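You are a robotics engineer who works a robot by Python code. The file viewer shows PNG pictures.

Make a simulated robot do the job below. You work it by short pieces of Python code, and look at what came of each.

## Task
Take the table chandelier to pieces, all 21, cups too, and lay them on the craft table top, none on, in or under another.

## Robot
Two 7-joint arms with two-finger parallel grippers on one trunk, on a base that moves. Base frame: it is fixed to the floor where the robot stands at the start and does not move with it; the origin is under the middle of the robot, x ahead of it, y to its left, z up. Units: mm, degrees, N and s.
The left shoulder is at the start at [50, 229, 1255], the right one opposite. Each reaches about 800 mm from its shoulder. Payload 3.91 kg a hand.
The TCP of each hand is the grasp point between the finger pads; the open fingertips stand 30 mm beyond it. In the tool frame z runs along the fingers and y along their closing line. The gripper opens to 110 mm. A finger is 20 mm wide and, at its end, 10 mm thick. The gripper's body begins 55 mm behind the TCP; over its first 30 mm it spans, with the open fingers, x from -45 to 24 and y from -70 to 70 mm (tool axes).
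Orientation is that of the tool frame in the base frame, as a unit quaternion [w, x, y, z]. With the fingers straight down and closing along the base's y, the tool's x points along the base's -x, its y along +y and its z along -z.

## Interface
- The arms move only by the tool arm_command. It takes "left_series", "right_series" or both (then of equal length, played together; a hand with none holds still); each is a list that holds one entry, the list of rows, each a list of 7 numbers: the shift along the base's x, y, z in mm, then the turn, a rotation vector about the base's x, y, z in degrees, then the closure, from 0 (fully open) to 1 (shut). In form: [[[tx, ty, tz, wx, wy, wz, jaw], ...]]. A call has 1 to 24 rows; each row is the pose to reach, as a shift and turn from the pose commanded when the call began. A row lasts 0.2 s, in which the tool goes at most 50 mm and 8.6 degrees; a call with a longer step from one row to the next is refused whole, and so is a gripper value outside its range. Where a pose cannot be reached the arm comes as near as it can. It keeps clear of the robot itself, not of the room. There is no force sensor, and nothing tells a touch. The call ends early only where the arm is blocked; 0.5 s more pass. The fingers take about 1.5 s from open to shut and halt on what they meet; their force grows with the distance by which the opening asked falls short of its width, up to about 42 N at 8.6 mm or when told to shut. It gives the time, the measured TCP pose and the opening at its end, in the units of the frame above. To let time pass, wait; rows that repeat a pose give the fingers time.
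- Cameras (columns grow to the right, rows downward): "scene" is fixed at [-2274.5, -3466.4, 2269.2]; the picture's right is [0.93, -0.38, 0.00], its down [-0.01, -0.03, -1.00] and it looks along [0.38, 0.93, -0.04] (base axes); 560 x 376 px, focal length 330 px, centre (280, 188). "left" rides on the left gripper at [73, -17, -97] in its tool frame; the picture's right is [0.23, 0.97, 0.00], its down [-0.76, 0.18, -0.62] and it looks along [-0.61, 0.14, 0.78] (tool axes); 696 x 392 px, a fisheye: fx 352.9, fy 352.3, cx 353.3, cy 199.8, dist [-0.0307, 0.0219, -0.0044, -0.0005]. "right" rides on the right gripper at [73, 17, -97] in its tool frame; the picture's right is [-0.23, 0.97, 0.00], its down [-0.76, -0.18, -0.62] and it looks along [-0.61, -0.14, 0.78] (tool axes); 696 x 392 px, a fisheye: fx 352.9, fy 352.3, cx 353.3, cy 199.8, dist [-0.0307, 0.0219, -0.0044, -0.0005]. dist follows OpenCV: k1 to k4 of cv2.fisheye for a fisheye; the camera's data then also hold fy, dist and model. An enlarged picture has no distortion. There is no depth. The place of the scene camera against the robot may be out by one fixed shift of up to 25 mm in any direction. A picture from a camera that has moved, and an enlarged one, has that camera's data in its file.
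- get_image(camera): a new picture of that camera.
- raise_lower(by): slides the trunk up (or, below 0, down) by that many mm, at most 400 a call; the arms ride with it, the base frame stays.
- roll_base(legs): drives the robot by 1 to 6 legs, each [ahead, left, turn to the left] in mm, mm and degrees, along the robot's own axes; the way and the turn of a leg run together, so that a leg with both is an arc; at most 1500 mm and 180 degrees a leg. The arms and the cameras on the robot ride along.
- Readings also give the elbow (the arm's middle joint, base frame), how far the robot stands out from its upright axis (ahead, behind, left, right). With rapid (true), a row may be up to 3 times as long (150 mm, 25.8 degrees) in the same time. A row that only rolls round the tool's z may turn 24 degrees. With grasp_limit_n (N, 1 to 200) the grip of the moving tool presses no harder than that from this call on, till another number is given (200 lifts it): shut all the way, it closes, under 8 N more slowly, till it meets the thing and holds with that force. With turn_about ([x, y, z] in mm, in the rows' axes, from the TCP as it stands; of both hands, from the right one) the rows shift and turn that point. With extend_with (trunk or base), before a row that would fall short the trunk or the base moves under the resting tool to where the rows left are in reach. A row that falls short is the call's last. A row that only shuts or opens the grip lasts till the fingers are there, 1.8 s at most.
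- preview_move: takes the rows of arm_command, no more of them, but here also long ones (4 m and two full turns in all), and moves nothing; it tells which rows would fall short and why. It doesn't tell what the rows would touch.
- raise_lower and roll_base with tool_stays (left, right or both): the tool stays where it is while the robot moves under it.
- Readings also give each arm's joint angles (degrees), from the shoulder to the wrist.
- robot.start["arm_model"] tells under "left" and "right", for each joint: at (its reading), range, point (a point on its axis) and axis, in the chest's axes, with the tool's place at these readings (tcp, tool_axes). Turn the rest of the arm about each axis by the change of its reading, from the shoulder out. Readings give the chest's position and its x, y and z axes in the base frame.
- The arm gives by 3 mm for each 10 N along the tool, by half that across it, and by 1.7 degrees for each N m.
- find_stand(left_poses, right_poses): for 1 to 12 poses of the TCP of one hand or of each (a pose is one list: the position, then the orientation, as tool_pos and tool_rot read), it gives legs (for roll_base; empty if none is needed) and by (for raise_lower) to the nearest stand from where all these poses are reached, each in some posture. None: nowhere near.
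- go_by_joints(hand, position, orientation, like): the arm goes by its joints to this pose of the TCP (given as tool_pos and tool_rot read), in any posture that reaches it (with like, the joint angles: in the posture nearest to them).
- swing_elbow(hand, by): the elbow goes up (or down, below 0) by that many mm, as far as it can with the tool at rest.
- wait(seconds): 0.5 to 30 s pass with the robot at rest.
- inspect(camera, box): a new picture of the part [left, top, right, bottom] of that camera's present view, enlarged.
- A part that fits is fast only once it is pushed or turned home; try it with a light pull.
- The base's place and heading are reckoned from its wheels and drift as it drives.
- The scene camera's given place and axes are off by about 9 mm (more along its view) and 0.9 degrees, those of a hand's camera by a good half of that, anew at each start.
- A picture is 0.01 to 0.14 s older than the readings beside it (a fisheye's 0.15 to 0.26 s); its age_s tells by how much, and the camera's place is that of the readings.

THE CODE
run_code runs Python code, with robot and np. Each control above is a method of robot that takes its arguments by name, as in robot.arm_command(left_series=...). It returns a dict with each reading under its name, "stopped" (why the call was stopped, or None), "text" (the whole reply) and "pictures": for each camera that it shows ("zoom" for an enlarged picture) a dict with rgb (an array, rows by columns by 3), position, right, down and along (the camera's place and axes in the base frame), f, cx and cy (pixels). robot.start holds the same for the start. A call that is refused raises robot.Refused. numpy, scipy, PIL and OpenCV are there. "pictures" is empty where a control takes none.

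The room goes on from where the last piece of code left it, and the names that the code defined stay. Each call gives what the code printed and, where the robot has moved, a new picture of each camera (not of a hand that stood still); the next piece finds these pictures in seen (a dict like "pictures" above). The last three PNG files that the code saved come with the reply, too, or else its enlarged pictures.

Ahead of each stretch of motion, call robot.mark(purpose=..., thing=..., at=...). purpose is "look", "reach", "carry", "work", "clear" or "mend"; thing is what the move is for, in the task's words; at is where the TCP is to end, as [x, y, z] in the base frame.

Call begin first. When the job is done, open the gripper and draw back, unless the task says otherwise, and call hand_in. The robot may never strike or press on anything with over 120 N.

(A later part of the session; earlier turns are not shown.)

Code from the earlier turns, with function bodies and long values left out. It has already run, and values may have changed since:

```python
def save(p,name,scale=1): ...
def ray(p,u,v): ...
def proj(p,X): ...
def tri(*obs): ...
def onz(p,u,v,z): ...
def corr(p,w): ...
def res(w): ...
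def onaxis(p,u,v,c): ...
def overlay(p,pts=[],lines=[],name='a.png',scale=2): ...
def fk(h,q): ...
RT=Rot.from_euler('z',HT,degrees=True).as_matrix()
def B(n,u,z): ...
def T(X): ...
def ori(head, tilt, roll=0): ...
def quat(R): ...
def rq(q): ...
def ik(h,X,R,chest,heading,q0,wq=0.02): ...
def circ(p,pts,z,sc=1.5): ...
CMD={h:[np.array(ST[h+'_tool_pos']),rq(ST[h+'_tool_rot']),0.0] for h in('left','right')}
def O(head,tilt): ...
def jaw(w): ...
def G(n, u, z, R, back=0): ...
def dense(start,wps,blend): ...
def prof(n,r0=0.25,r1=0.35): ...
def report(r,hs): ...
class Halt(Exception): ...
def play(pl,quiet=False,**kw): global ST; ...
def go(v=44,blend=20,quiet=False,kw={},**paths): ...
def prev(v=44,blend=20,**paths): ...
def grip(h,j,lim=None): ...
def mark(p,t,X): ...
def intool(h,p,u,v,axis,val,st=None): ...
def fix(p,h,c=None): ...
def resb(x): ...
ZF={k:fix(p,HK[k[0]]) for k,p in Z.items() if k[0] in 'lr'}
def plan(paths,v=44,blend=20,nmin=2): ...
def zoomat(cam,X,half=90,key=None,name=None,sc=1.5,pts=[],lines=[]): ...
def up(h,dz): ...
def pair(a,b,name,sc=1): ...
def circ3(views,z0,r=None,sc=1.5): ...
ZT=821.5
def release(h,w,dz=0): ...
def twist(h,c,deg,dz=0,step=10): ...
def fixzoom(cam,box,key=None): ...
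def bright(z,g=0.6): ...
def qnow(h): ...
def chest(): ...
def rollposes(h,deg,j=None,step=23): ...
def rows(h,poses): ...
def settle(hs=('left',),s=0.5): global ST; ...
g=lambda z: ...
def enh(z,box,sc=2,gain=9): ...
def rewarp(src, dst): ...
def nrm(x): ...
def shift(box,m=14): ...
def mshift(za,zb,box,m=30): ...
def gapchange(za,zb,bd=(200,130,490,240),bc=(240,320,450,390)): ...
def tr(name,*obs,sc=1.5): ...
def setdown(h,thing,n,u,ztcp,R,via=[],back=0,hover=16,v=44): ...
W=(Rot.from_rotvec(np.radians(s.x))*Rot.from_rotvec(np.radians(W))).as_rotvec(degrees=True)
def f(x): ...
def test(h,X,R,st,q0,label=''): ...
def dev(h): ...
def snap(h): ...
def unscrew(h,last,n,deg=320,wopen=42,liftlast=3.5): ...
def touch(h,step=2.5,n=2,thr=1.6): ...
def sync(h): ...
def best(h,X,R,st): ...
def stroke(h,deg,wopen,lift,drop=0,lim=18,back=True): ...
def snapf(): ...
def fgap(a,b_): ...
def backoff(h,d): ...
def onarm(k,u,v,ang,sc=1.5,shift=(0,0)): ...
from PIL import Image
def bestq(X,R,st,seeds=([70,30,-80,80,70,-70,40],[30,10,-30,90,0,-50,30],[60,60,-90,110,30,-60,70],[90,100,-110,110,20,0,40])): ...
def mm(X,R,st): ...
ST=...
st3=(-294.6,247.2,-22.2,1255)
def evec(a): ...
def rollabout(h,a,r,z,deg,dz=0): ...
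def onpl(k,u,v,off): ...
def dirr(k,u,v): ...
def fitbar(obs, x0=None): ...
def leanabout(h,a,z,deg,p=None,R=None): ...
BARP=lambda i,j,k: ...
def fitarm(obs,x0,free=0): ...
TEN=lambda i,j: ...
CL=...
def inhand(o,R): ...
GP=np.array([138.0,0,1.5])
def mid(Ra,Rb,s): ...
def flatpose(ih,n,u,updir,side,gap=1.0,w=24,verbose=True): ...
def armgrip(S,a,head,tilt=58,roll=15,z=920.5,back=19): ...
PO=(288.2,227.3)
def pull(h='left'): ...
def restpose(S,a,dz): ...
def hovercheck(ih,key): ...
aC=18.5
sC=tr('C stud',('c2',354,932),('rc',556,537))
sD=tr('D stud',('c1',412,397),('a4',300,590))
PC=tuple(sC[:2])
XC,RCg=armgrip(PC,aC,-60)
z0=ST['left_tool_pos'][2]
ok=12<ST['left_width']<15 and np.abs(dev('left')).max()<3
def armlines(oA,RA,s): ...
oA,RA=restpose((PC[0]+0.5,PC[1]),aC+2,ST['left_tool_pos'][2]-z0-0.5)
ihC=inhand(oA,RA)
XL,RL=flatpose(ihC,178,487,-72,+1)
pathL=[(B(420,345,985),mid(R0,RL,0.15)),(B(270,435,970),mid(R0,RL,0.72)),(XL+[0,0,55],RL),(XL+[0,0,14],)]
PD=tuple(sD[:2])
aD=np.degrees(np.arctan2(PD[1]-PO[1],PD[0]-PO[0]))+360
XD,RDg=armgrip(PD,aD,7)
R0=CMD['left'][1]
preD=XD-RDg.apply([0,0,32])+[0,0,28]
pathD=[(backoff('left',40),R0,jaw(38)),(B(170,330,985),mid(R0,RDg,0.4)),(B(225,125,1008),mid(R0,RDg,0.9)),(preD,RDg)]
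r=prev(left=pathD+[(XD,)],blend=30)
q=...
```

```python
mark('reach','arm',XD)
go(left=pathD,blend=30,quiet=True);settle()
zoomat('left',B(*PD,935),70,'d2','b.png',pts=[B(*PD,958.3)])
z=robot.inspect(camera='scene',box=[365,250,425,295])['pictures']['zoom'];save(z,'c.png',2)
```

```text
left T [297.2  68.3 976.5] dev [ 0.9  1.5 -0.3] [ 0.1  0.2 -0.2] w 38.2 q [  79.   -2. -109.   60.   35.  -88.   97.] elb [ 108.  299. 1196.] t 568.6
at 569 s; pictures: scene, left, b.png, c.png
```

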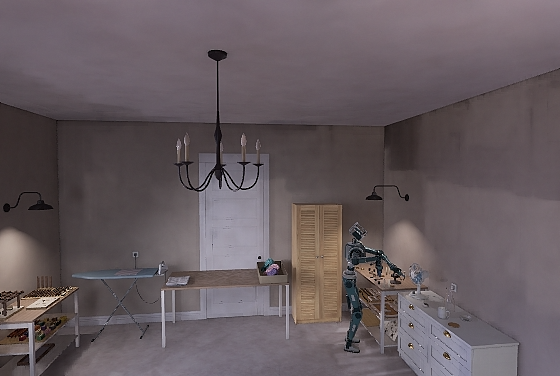

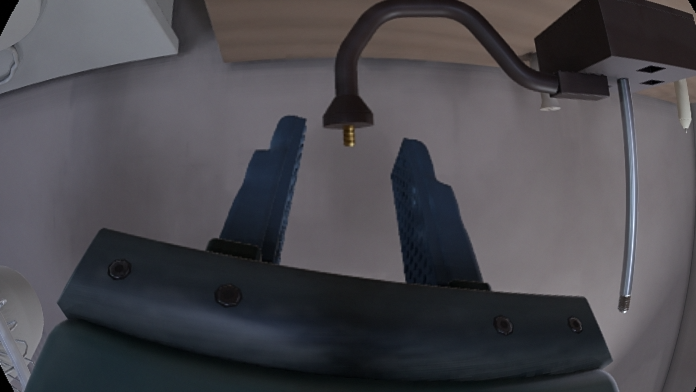

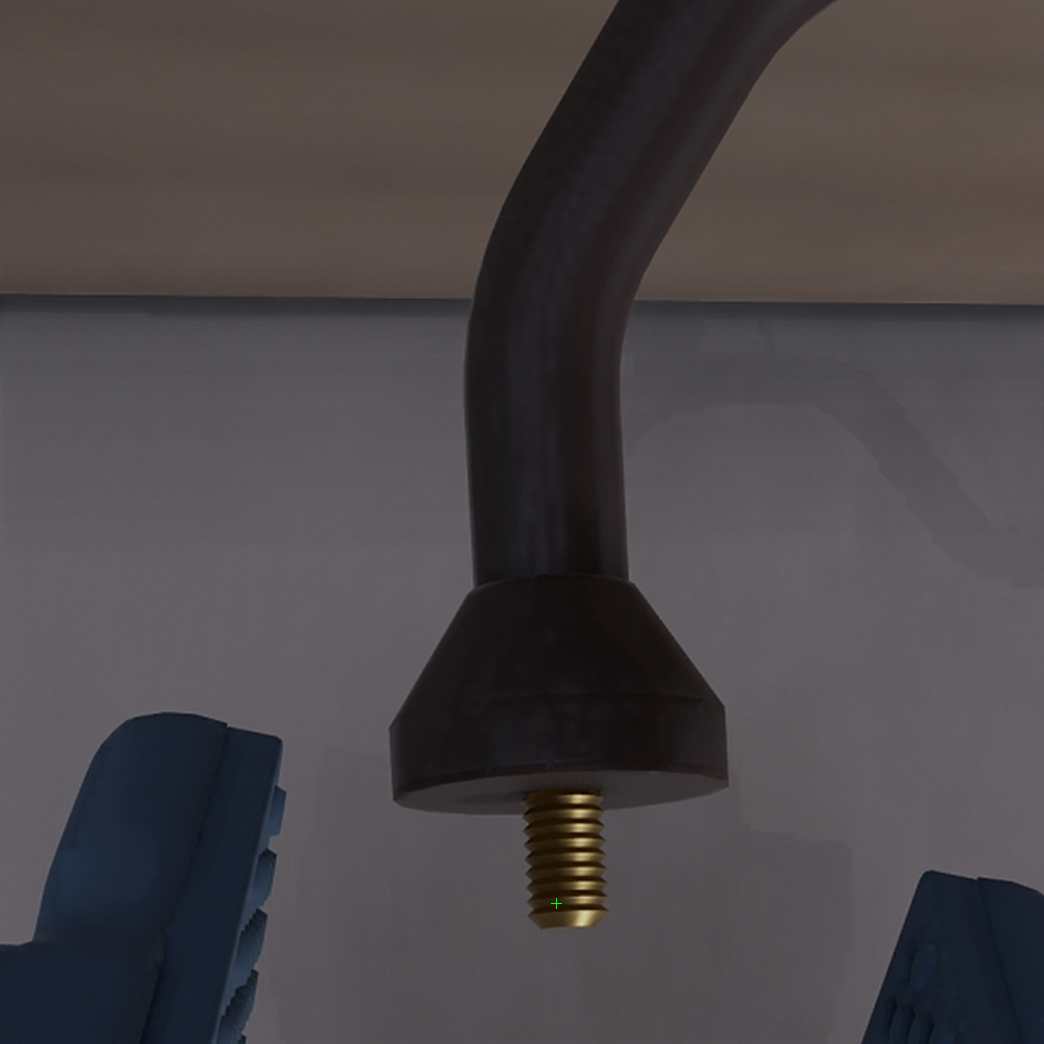

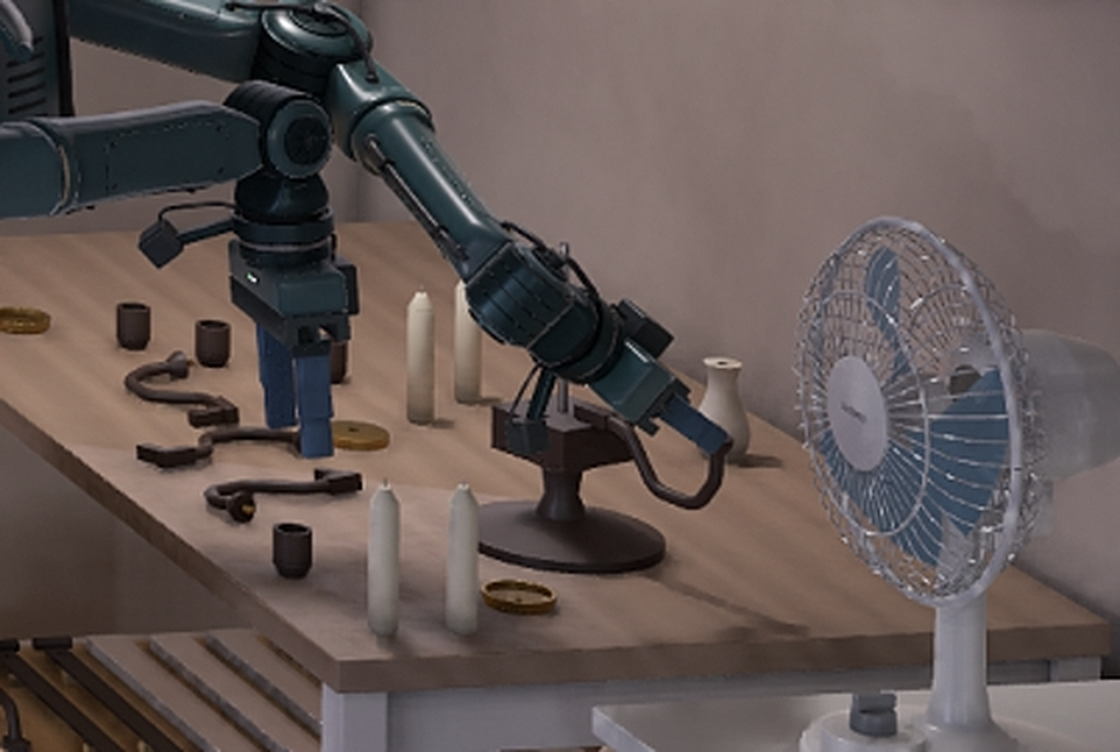

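```python
sD=tr('D stud',('c1',412,397),('d2',569,924))
PD=tuple(sD[:2]);dzD=sD[2]-958.3
XD,RDg=armgrip(PD,aD,7,z=920.5+0.6*dzD)
go(left=[(XD-RDg.apply([0,0,24])+[0,0,4],RDg),(XD,)],v=22,blend=10)
grip('left',1.0,30)
z0=ST['left_tool_pos'][2]
ok=12<ST['left_width']<15 and np.abs(dev('left')).max()<3
print(ok and pull());settle()
oA,RA=restpose(PD,aD,ST['left_tool_pos'][2]-z0+dzD)
zoomat('left',oA+RA.apply([70,0,0]),175,'d3','a.png',lines=armlines(oA,RA,-1))
zoomat('right',B(*PO,950),40,'rd2','c.png',lines=armlines(oA,RA,-1))
```

```text
D stud T [337.8  77.4 958.9] [0.9, 0.9]
left T [323.1  76.4 931.6] dev [1.3 1.1 0.2] [ 0.1  0.3 -0.2] w 38.2 q [  73.   -4. -110.   49.   32.  -80.   96.] elb [  96.  293. 1165.] t 569.8
left T [321.1  77.  931.4] dev [-0.7  1.6 -0. ] [-0.3  0.3 -0.1] w 13.4 q [  73.   -3. -110.   49.   32.  -80.   96.] elb [  97.  294. 1164.] t 571.2
left T [322.   77.3 948.4] dev [ 0.6  1.  -0. ] [-0.1  0.2  0.2] w 13.4 q [  76.   -2. -111.   53.   35.  -82.   96.] elb [ 102.  298. 1181.] t 572.5
left T [321.4  77.5 962. ] dev [0.  1.1 0.6] [-0.   0.2  0.4] w 13.4 q [  78.   -2. -111.   55.   35.  -83.   96.] elb [ 107.  301. 1187.] t 573.1
left T [320.6  76.4 976.3] dev [-0.9  0.1  0.9] [-0.1  0.2  0.2] w 13.4 q [  79.   -1. -110.   57.   36.  -84.   95.] elb [ 110.  303. 1193.] t 573.8
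True
left T [320.8  76.7 975.9] dev [-0.6  0.4  0.5] [0.  0.2 0.3] w 13.4 q [  79.   -1. -110.   57.   36.  -84.   95.] elb [ 111.  305. 1195.] t 574.3
at 574 s; pictures: scene, left, a.png, c.png
```

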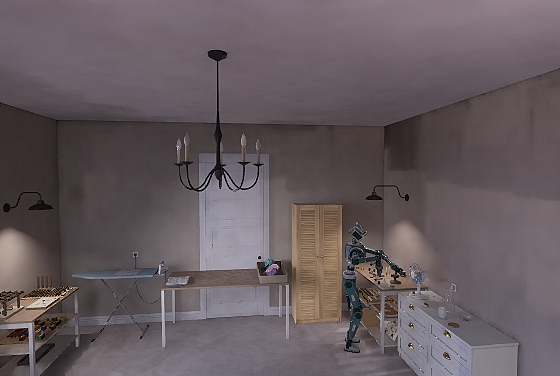

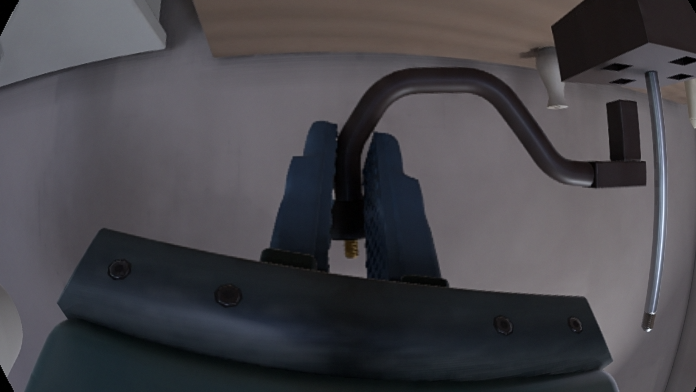

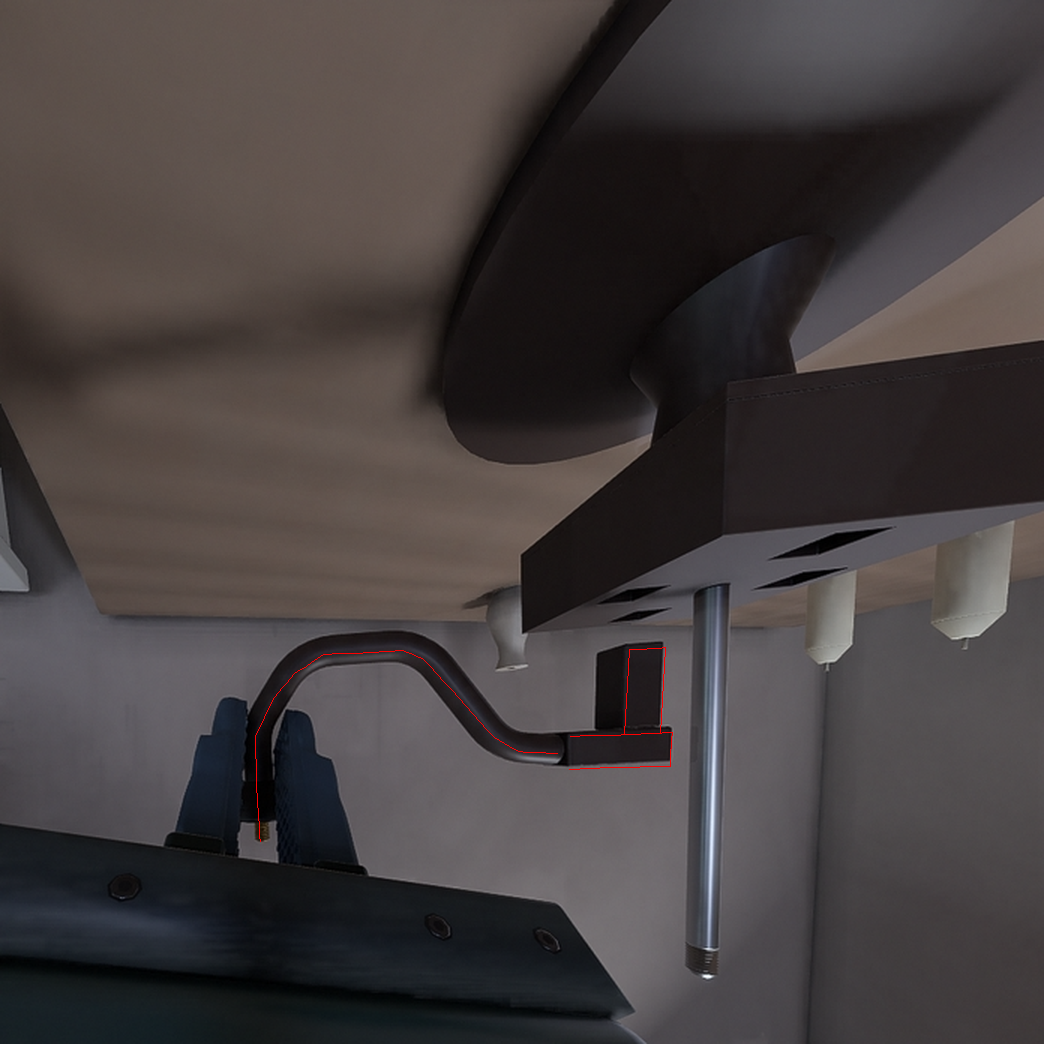

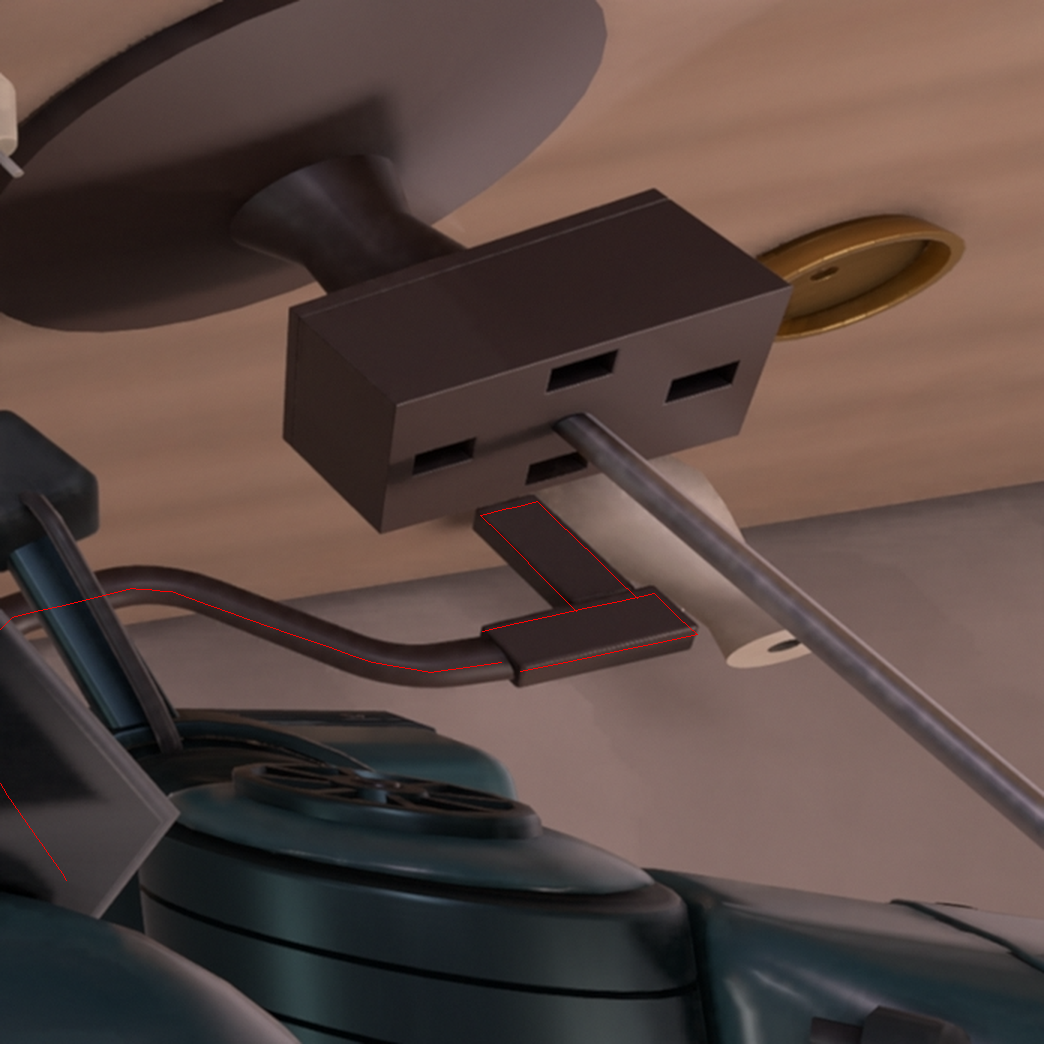

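```python
ihD=inhand(oA,RA);print((ihD[0]+ihD[1].apply(GP)).round(1))
XL,RL=flatpose(ihD,64,568,0,-1)
R0=CMD['left'][1]
pathL=[(B(272,68,998),mid(R0,RL,0.12)),(B(175,170,1003),mid(R0,RL,0.42)),(B(105,420,965),mid(R0,RL,0.85)),(XL+[0,0,55],RL),(XL+[0,0,14],)]
r=prev(left=pathL,blend=28)
q=qnow('left');worst=999
body=np.array([[x,y,z] for x in(-45,24) for y in(-70,0,70) for z in(-55,-85,-130)])
for i,p in enumerate(plan({'left':pathL},blend=28)['left']):
    A=np.array([T(p[0]+p[1].apply(ihD[0]+ihD[1].apply(c))) for c in list(CL)+[[0,0,5],[3,0,-28]]])
    Bd=np.array([T(p[0]+p[1].apply(c)) for c in body])
    dr=min(np.hypot(A[:,0]-PO[0],A[:,1]-PO[1]).min(),999);db=np.hypot(Bd[:,0]-PO[0],Bd[:,1]-PO[1]).min()
    q=test('left',p[0],p[1],st3,q,'%s rod %.0f body %.0f low %.0f cam %s'%(T(p[0]).round(0),dr,db,A[:,2].min(),T(p[0]+p[1].apply([73,-17,-97])).round(0)))
```

```text
[-3.9 -1.3 17.6]
x [ 2.1 -5.3 19.6] COM h 13.5 tips [11.8  1.  20.2  9.4] sup [0.3 0.7 0.3 1.3 3.2 8.5 8.7] 4.4 toolz [-0.5 -0.1 -0.8] foot [ 30. 566. 822.] [ 90. 705. 836.]
21 every row is in reach
[314.  75. 979.] rod 19 body 102 low 938 cam [195.  46. 974.] [  80.   -0. -109.   60.   37.  -86.   95.] err 0.0 margin 23 (j2) elb [ 113.  307. 1196.]
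[299.  73. 986.] rod 24 body 105 low 944 cam [180.  45. 987.] [  81.    1. -107.   64.   39.  -87.   94.] err 0.0 margin 24 (j2) elb [ 117.  313. 1202.]
[279.  72. 994.] rod 38 body 106 low 952 cam [ 159.   46. 1006.] [  82.    3. -104.   69.   43.  -89.   94.] err 0.0 margin 26 (j6) elb [ 122.  323. 1209.]
[255.  86. 999.] rod 53 body 94 low 956 cam [ 137.   63. 1023.] [  83.    8. -102.   78.   47.  -91.   94.] err 0.0 margin 24 (j6) elb [ 132.  347. 1214.]
[ 228.  114. 1000.] rod 70 body 75 low 957 cam [ 113.   95. 1040.] [ 83.  15. -99.  89.  52. -92.  94.] err 0.0 margin 23 (j6) elb [ 141.  385. 1216.]
[ 200.  143. 1002.] rod 93 body 70 low 959 cam [  91.  129. 1056.] [ 83.  22. -96.  98.  58. -92.  93.] err 0.0 margin 23 (j6) elb [ 146.  423. 1216.]
[ 176.  175. 1002.] rod 97 body 79 low 960 cam [  74.  165. 1069.] [ 82.  30. -94. 106.  63. -91.  92.] err 0.0 margin 24 (j6) elb [ 145.  462. 1214.]
[162. 215. 996.] rod 95 body 96 low 956 cam [  69.  208. 1075.] [ 80.  38. -93. 112.  68. -88.  88.] err 0.0 margin 27 (j6) elb [ 138.  509. 1212.]
[151. 256. 990.] rod 109 body 101 low 952 cam [  66.  253. 1078.] [ 79.  47. -92. 117.  73. -85.  82.] err 0.0 margin 27 (j4) elb [ 123.  556. 1211.]
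[139. 297. 984.] rod 136 body 119 low 947 cam [  65.  299. 1081.] [ 77.  56. -91. 120.  78. -82.  75.] err 0.0 margin 24 (j4) elb [ 102.  599. 1213.]
[128. 339. 977.] rod 169 body 125 low 944 cam [  64.  344. 1082.] [ 76.  64. -91. 121.  84. -79.  66.] err 0.0 margin 23 (j4) elb [  76.  636. 1217.]
[116. 380. 971.] rod 206 body 144 low 940 cam [  64.  389. 1082.] [ 74.  72. -91. 121.  90. -78.  55.] err 0.0 margin 23 (j4) elb [  49.  666. 1223.]
[105. 421. 963.] rod 244 body 172 low 932 cam [  64.  433. 1078.] [ 72.  79. -92. 119.  96. -78.  45.] err 0.0 margin 25 (j4) elb [  23.  689. 1229.]
[ 96. 461. 951.] rod 282 body 206 low 920 cam [  63.  476. 1068.] [ 70.  84. -94. 116.  99. -78.  35.] err 0.0 margin 28 (j4) elb [  -0.  705. 1235.]
[ 87. 499. 938.] rod 318 body 239 low 907 cam [  61.  515. 1056.] [ 68.  88. -96. 113. 101. -78.  26.] err 0.0 margin 31 (j4) elb [ -17.  715. 1241.]
[ 80. 531. 927.] rod 349 body 269 low 897 cam [  59.  549. 1046.] [ 66.  90. -98. 109. 103. -78.  19.] err 0.0 margin 35 (j4) elb [ -29.  721. 1244.]
[ 74. 557. 917.] rod 374 body 293 low 887 cam [  58.  576. 1037.] [ 65.  91. -99. 106. 105. -78.  13.] err 0.0 margin 37 (j6) elb [ -34.  723. 1246.]
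[ 71. 569. 903.] rod 386 body 305 low 873 cam [  58.  589. 1023.] [  63.   90. -101.  103.  106.  -77.    9.] err 0.0 margin 38 (j6) elb [ -32.  722. 1244.]
[ 70. 572. 888.] rod 389 body 308 low 858 cam [  57.  592. 1008.] [  62.   89. -102.  101.  106.  -75.    8.] err 0.0 margin 40 (j6) elb [ -26.  719. 1239.]
[ 70. 573. 877.] rod 390 body 308 low 847 cam [ 57. 592. 997.] [  61.   88. -103.   99.  106.  -73.    7.] err 0.0 margin 42 (j6) elb [ -21.  716. 1235.]
[ 70. 573. 871.] rod 390 body 308 low 842 cam [ 57. 592. 992.] [  60.   87. -103.   98.  106.  -72.    7.] err 0.0 margin 43 (j6) elb [ -18.  715. 1233.]
at 574 s; pictures: scene
```

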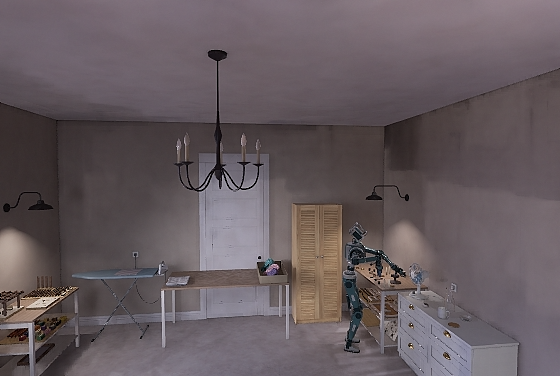

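```python
mark('carry','arm',XL)
go(left=pathL,blend=28,v=38,quiet=True);settle()
hovercheck(ihD,'d5')
```

```text
left T [ 70.7 572.9 871.8] dev [0.4 0.4 0.4] [ 0.1 -0.2  0.3] w 13.3 q [ 55.  87. -98.  98. 106. -72.   7.] elb [ -17.  716. 1237.] t 580.1
at 580 s; pictures: scene, left, a.png
```

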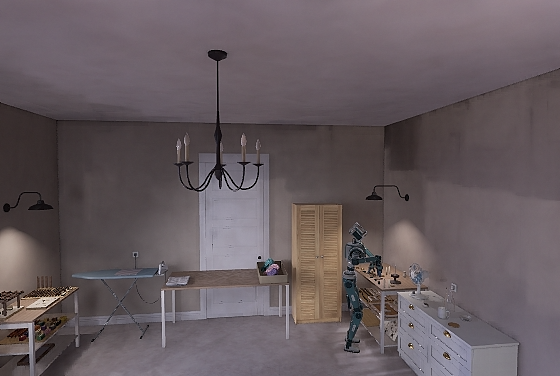

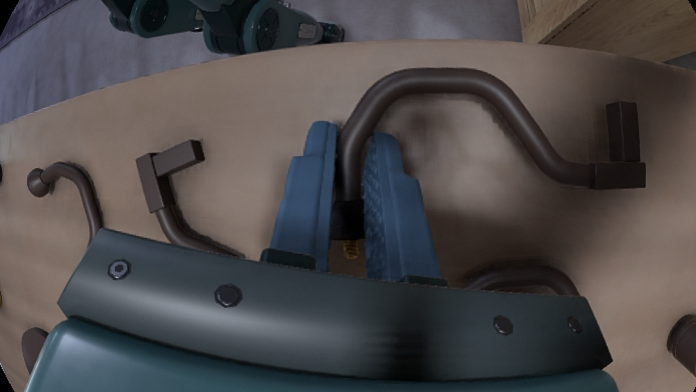

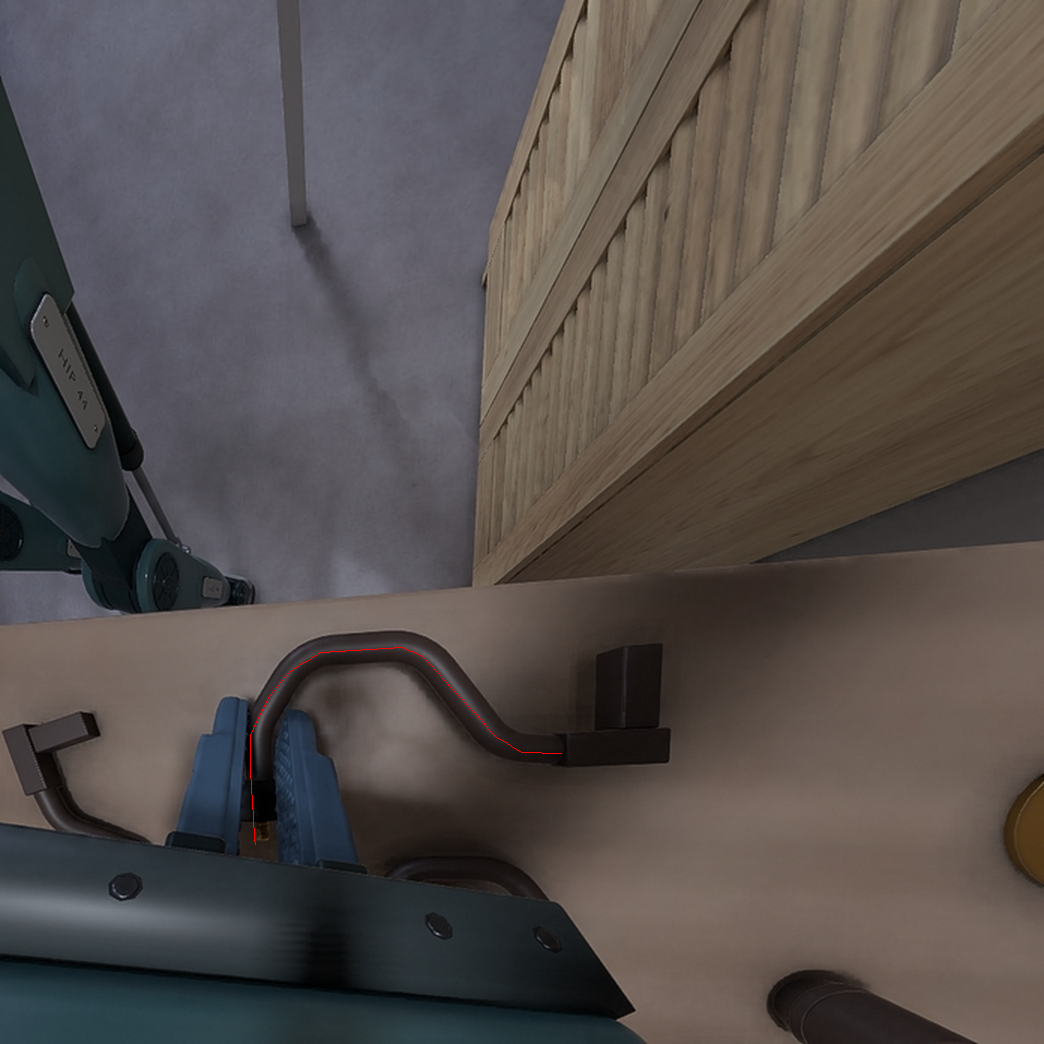

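```python
e=T(onz(ZF['d5'],360/1.5,598/1.5,ZT));print('edge',e,'B bend',T(onz(ZF['d5'],450/1.5,857/1.5,ZT+6)))
if e[0]<12:
    go(left=[(XL,)],v=8)
    mark('clear','arm',XL)
    release('left',34);settle()
    zoomat('left',B(70,620,830),175,'d6','a.png')
zoomat('right',B(*PO,890),32,'h1','b.png')
zoomat('right',B(*PO,925),9,'h2','c.png')
```

```text
edge [  3.4 609.7 821.5] B bend [112.5 646.1 827.5]
left T [ 71.1 573.7 856.4] dev [ 0.8  1.2 -1. ] [ 0.3  0.3 -0.1] w 13.4 q [ 54.  84. -99.  95. 106. -71.   6.] elb [ -11.  708. 1226.] t 580.8
left T [ 70.2 573.7 856.6] dev [-0.1  1.2 -0.8] [ 0.1 -0.1  0.1] w 34.2 q [ 54.  85. -99.  96. 106. -70.   6.] elb [ -13.  710. 1230.] t 582.1
at 582 s; pictures: scene, left, a.png, b.png, c.png
```

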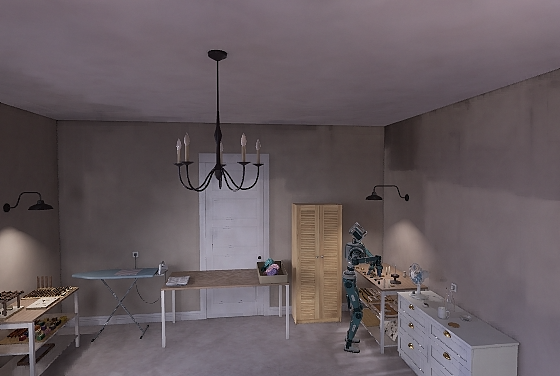

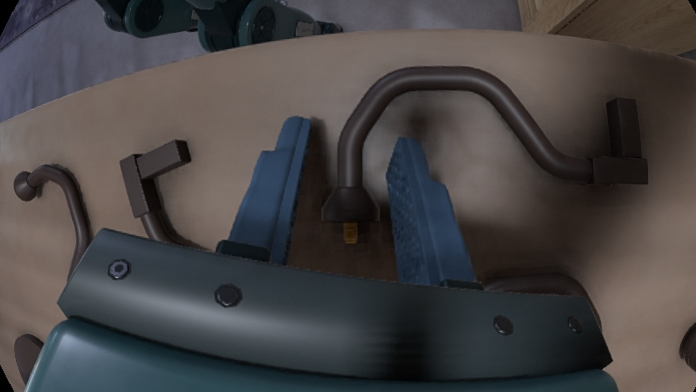

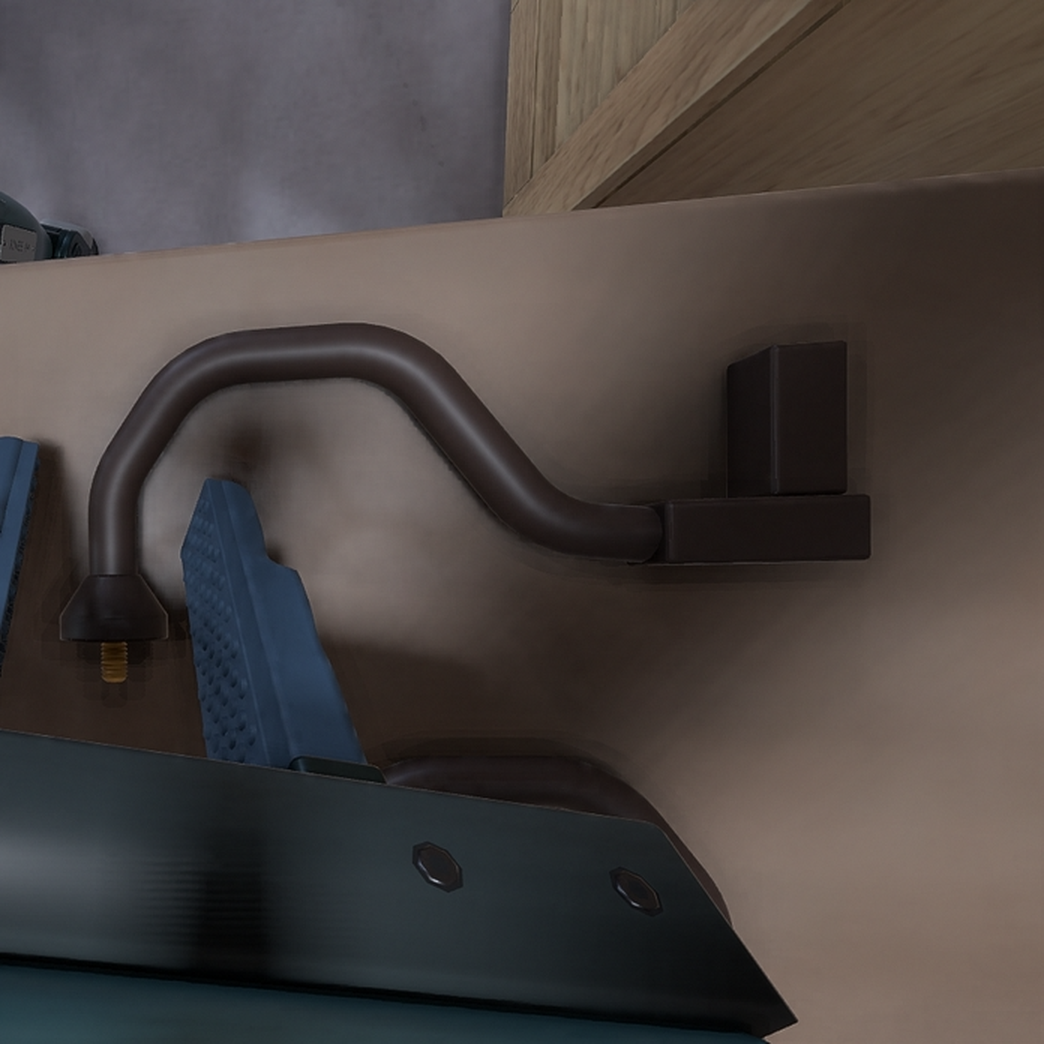

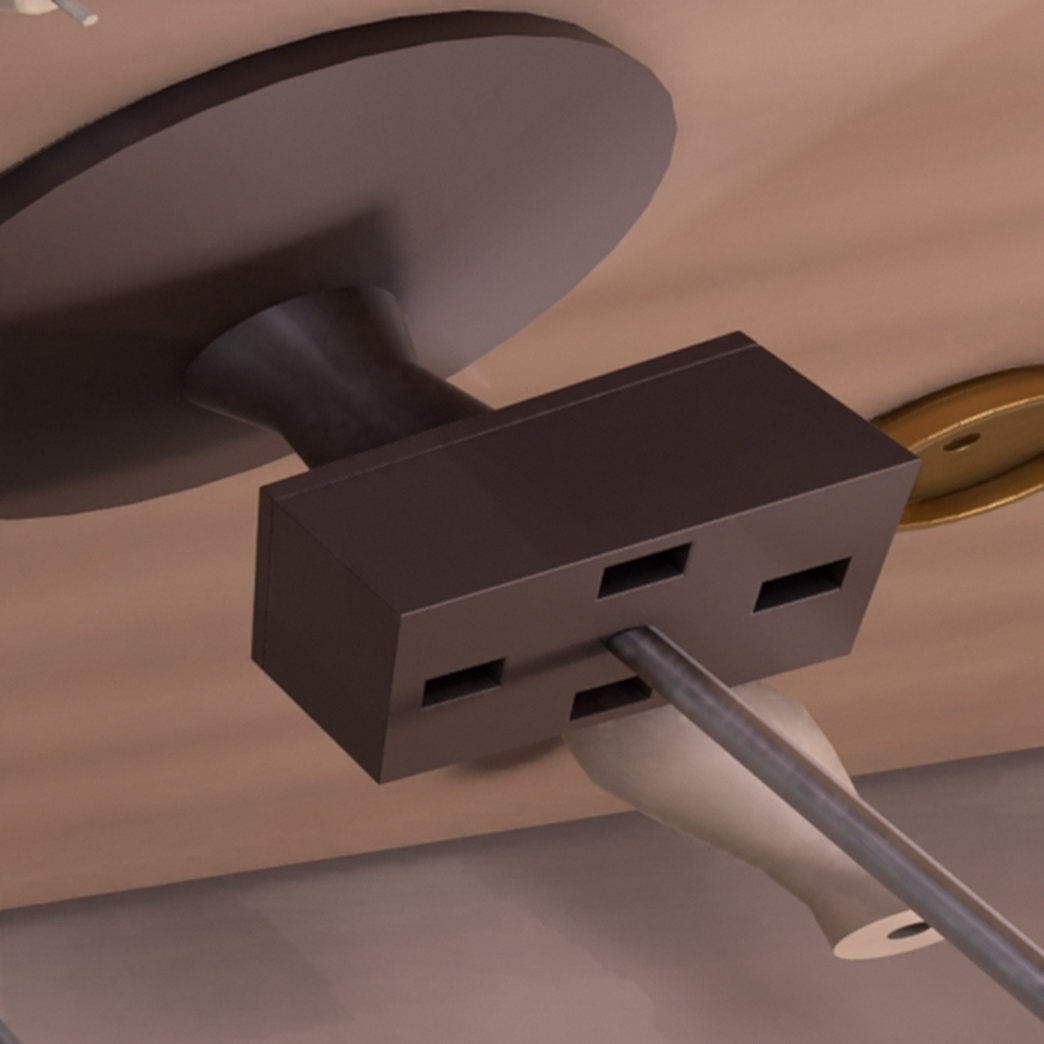

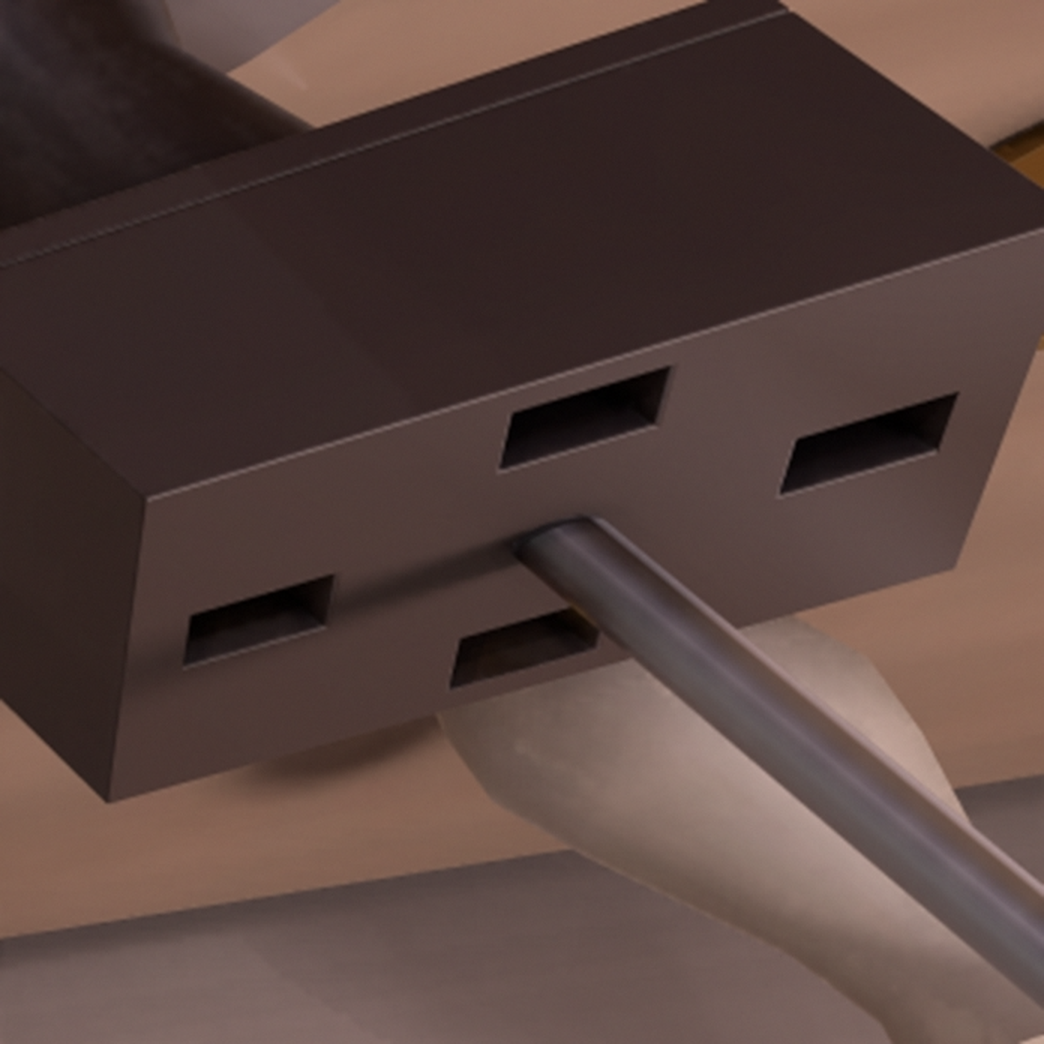

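```python
def crop(k,box,name,g=0.6,size=900):
    im=Image.fromarray(np.asarray(ZF[k]['rgb']).astype(np.uint8)).crop([int(x/1.5) for x in box])
    a=(np.asarray(im)/255.)**g*255;im=Image.fromarray(a.astype(np.uint8));im=im.resize((size,int(size*im.height/im.width)),Image.BICUBIC);return im
ims=[crop('b8',(190,150,430,330),'',size=600),crop('b13',(140,50,380,230),'',size=600),crop('c1',(70,0,230,120),'',size=600),crop('h2',(470,480,670,630),'',size=600)]
Wd=Image.new('RGB',(1200,900))
for i,im in enumerate(ims):Wd.paste(im,((i%2)*600,(i//2)*450))
Wd.save('a.png')
z=robot.inspect(camera='right',box=[490,130,560,200])['pictures']['zoom'];save(z,'b.png',1.4)
z=robot.inspect(camera='scene',box=[385,295,415,335])['pictures']['zoom'];save(z,'c.png',1.6)
```

```text
at 582 s; pictures: a.png, b.png, c.png
```

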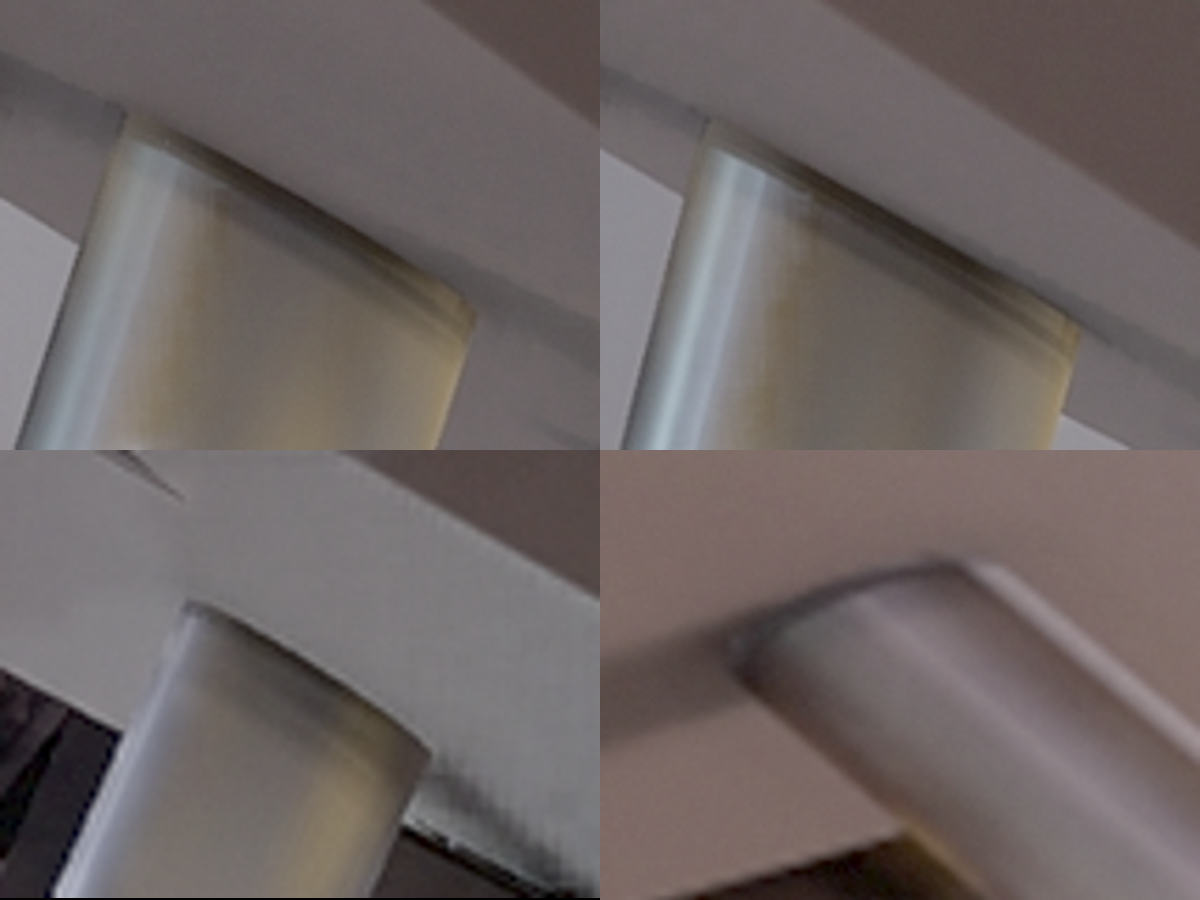

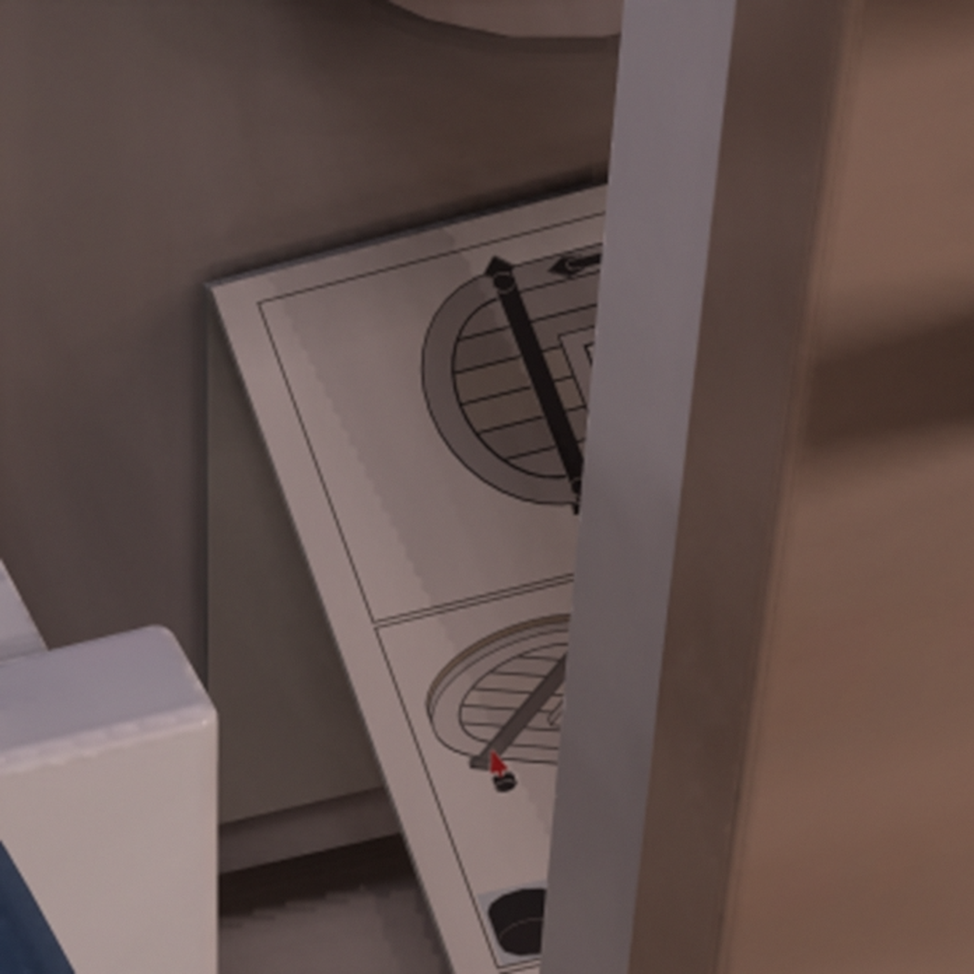

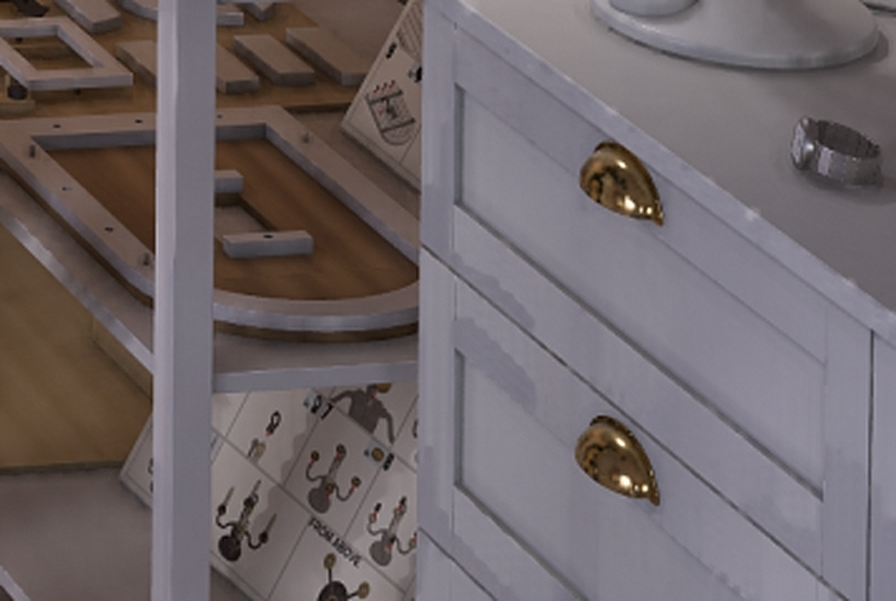

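```python
print(list(ZF.keys()))
import os
print([f for f in os.listdir('.') if f.endswith('.png')])
cands={}
for n,v in list(globals().items()):
    if isinstance(v,dict):
        if 'rgb' in v: cands[n]=v
        else:
            for k,w in list(v.items())[:300]:
                if isinstance(w,dict) and 'rgb' in w and n not in('Z','ZF'): cands[n+'.'+str(k)]=w
print(list(cands))
z=robot.inspect(camera='scene',box=[387,317,403,337])['pictures']['zoom'];save(z,'c.png',1.8)
```

```text
['l1', 'r1', 'l2', 'r2', 'l3', 'r3', 'l3c', 'l3f', 'r3f', 'r3b', 'l4', 'r4', 'r5', 'r6', 'r7', 'l7', 'l8', 'l9', 'l10', 'r10', 'l11', 'r11', 'l12', 'r12', 'l13', 'r14', 'l14', 'l15', 'l16', 'r16', 'l17', 'l18', 'r18', 'l19', 'l20', 'l21', 'l22', 'l23', 'r24', 'l25', 'r25', 'l26', 'r26', 'r27', 'r28', 'l28', 'l29', 'l30', 'r30', 'l31', 'r31', 'l32', 'l33', 'r33', 'rfan', 'sfan', 'r34', 'r35', 'r36', 'r37', 'r38', 'r39', 'r40', 'r41', 'tmp', 'r42', 'r43', 'r44', 'r45', 's5', 'l47', 'l48', 'l49', 'l50', 'l51', 'l52', 'l53', 'l54', 'l55', 'l56', 'l57', 'l58', 'l59', 'l60', 'l61', 'l62', 'l63', 'l64', 'l65', 'l66', 'l67', 'l68', 'l69', 'l70', 'l71', 'l72', 'l73', 'l74', 'b0', 'b1', 'b2', 'b3', 'b4', 'b5', 'b6', 'b7', 'b8', 'r8', 'b9', 'r9', 'b10', 'b11', 'b12', 'b13', 'r13', 'b14', 'b15', 'b16', 'b17', 'a1', 'a2', 'ra', 'a3', 'ra2', 'a4', 'ra3', 'a5', 'c1', 'c2', 'rc', 'c3', 'rc2', 'c5', 'd2', 'd3', 'rd2', 'd5', 'd6', 'h1', 'h2']
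['a.png', 'c.png', 'b.png']
['seen.scene', 'seen.right', 'seen.left', 'S0.scene', 'S0.right', 'S0.left', 's1', 's0', 'z', 'S1.scene', 'S1.right', 'S1.left', 'z1', 'z2', 'z3', 'z4', 'z5', 'za', 'zb', 'w0', 'zc', 'w1', 'zd', 'w2', 'ze', 'w3', 'zf', 'w4', 'zg', 'w5', 'zh', 'zi', 'last', 'cur', 'zs', 's0_', 's1_', 'f0', 'f1', 'lastf', 'cands.seen.scene', 'cands.seen.right', 'cands.seen.left', 'cands.S0.scene', 'cands.S0.right', 'cands.S0.left', 'cands.s1', 'cands.s0', 'cands.z', 'cands.S1.scene', 'cands.S1.right', 'cands.S1.left', 'cands.z1', 'cands.z2', 'cands.z3', 'cands.z4', 'cands.z5', 'cands.za', 'cands.zb', 'cands.w0', 'cands.zc', 'cands.w1', 'cands.zd', 'cands.w2', 'cands.ze', 'cands.w3', 'cands.zf', 'cands.w4', 'cands.zg', 'cands.w5', 'cands.zh', 'cands.zi', 'cands.last', 'cands.cur', 'cands.zs', 'cands.s0_', 'cands.s1_', 'cands.f0', 'cands.f1', 'cands.lastf']
at 582 s; pictures: c.png
```

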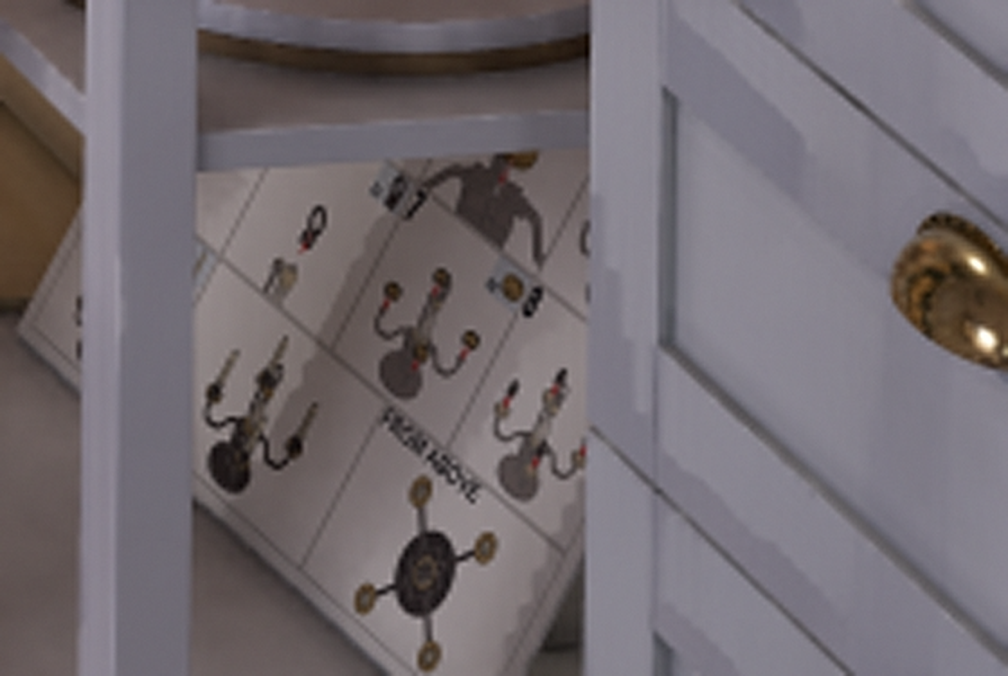

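```python
sp=corr(seen['scene'],W);o,d=ray(sp,394,327)
for t in (50,150,250):
    s=(t-T(o)[1])/(RT.T@d)[1];print(T(o+d*s))
Xs=o+d*((150-T(o)[1])/(RT.T@d)[1])+[0,0,80]
al={**{k:v for k,v in cands.items() if not k.startswith('cands')},**{'Z'+k:v for k,v in ZF.items()}}
hits=[]
for k,p in al.items():
    if 'position' not in p: continue
    c=np.array(p['position'])
    if (Xs-c)@np.array(p['along'])<=0: continue
    u,v=proj(p,Xs)[0];H,Wd_=p['rgb'].shape[:2]
    if -50<u<Wd_+50 and -50<v<H+50 and T(c)[0]<-150: hits.append(k);print(k,T(c).round(0),round(u),round(v),p['f'])
```

```text
[191.4  50.  307.5]
[243.1 150.  257.1]
[294.9 250.  206.7]
seen.scene [-1821. -3839.  2269.] 393 324 329.8
seen.right [-225. -197. 1178.] 522 76 352.9
S0.scene [-1821. -3839.  2269.] 393 324 329.8
S0.right [-241.   48. 1371.] 382 118 352.9
S0.left [-234.  244. 1341.] 256 94 352.9
z [-1821. -3839.  2269.] 216 276 3099.8
S1.scene [-1821. -3839.  2269.] 393 324 329.8
Zr1 [-242.   52. 1370.] 122 5 1079.6
at 582 s; pictures: none, as the robot has not moved
```

```python
Xf=B(70,560,1075);Rf=O(0,0)
path=[(backoff('left',35)+[0,0,8],CMD['left'][1],jaw(40)),(Xf,Rf,jaw(80))]
r=prev(left=path)
if 'every row' in r['text']:
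    mark('clear','arm',Xf)
    go(left=path,quiet=True);settle(('left','right'),1.0)
p=robot.get_image(camera='left')['pictures']['left'];save(p,'a.png',2)
z=robot.inspect(camera='scene',box=[354,256,414,296])['pictures']['zoom'];save(z,'b.png',2.4)
z=robot.inspect(camera='right',box=[536,70,696,290])['pictures']['zoom'];save(z,'c.png',1.6)
```

```text
8 every row is in reach
left T [  68.7  560.9 1076. ] dev [-1.3  0.9  1. ] [ 0.2 -0.1 -0.1] w 80.1 q [ 76. 117. -78. 137.  94. -85.  42.] elb [-165.  748. 1294.] t 585.2
right T [-144.9 -221.5 1088.9] dev [ 1.  -0.   0.5] [ 0.  -0.1  0. ] w 60.4 q [  72.   95.  -68.  130.  -88.   87. -161.] elb [-458. -271. 1268.] t 585.2
at 585 s; pictures: scene, left, a.png, b.png, c.png
```

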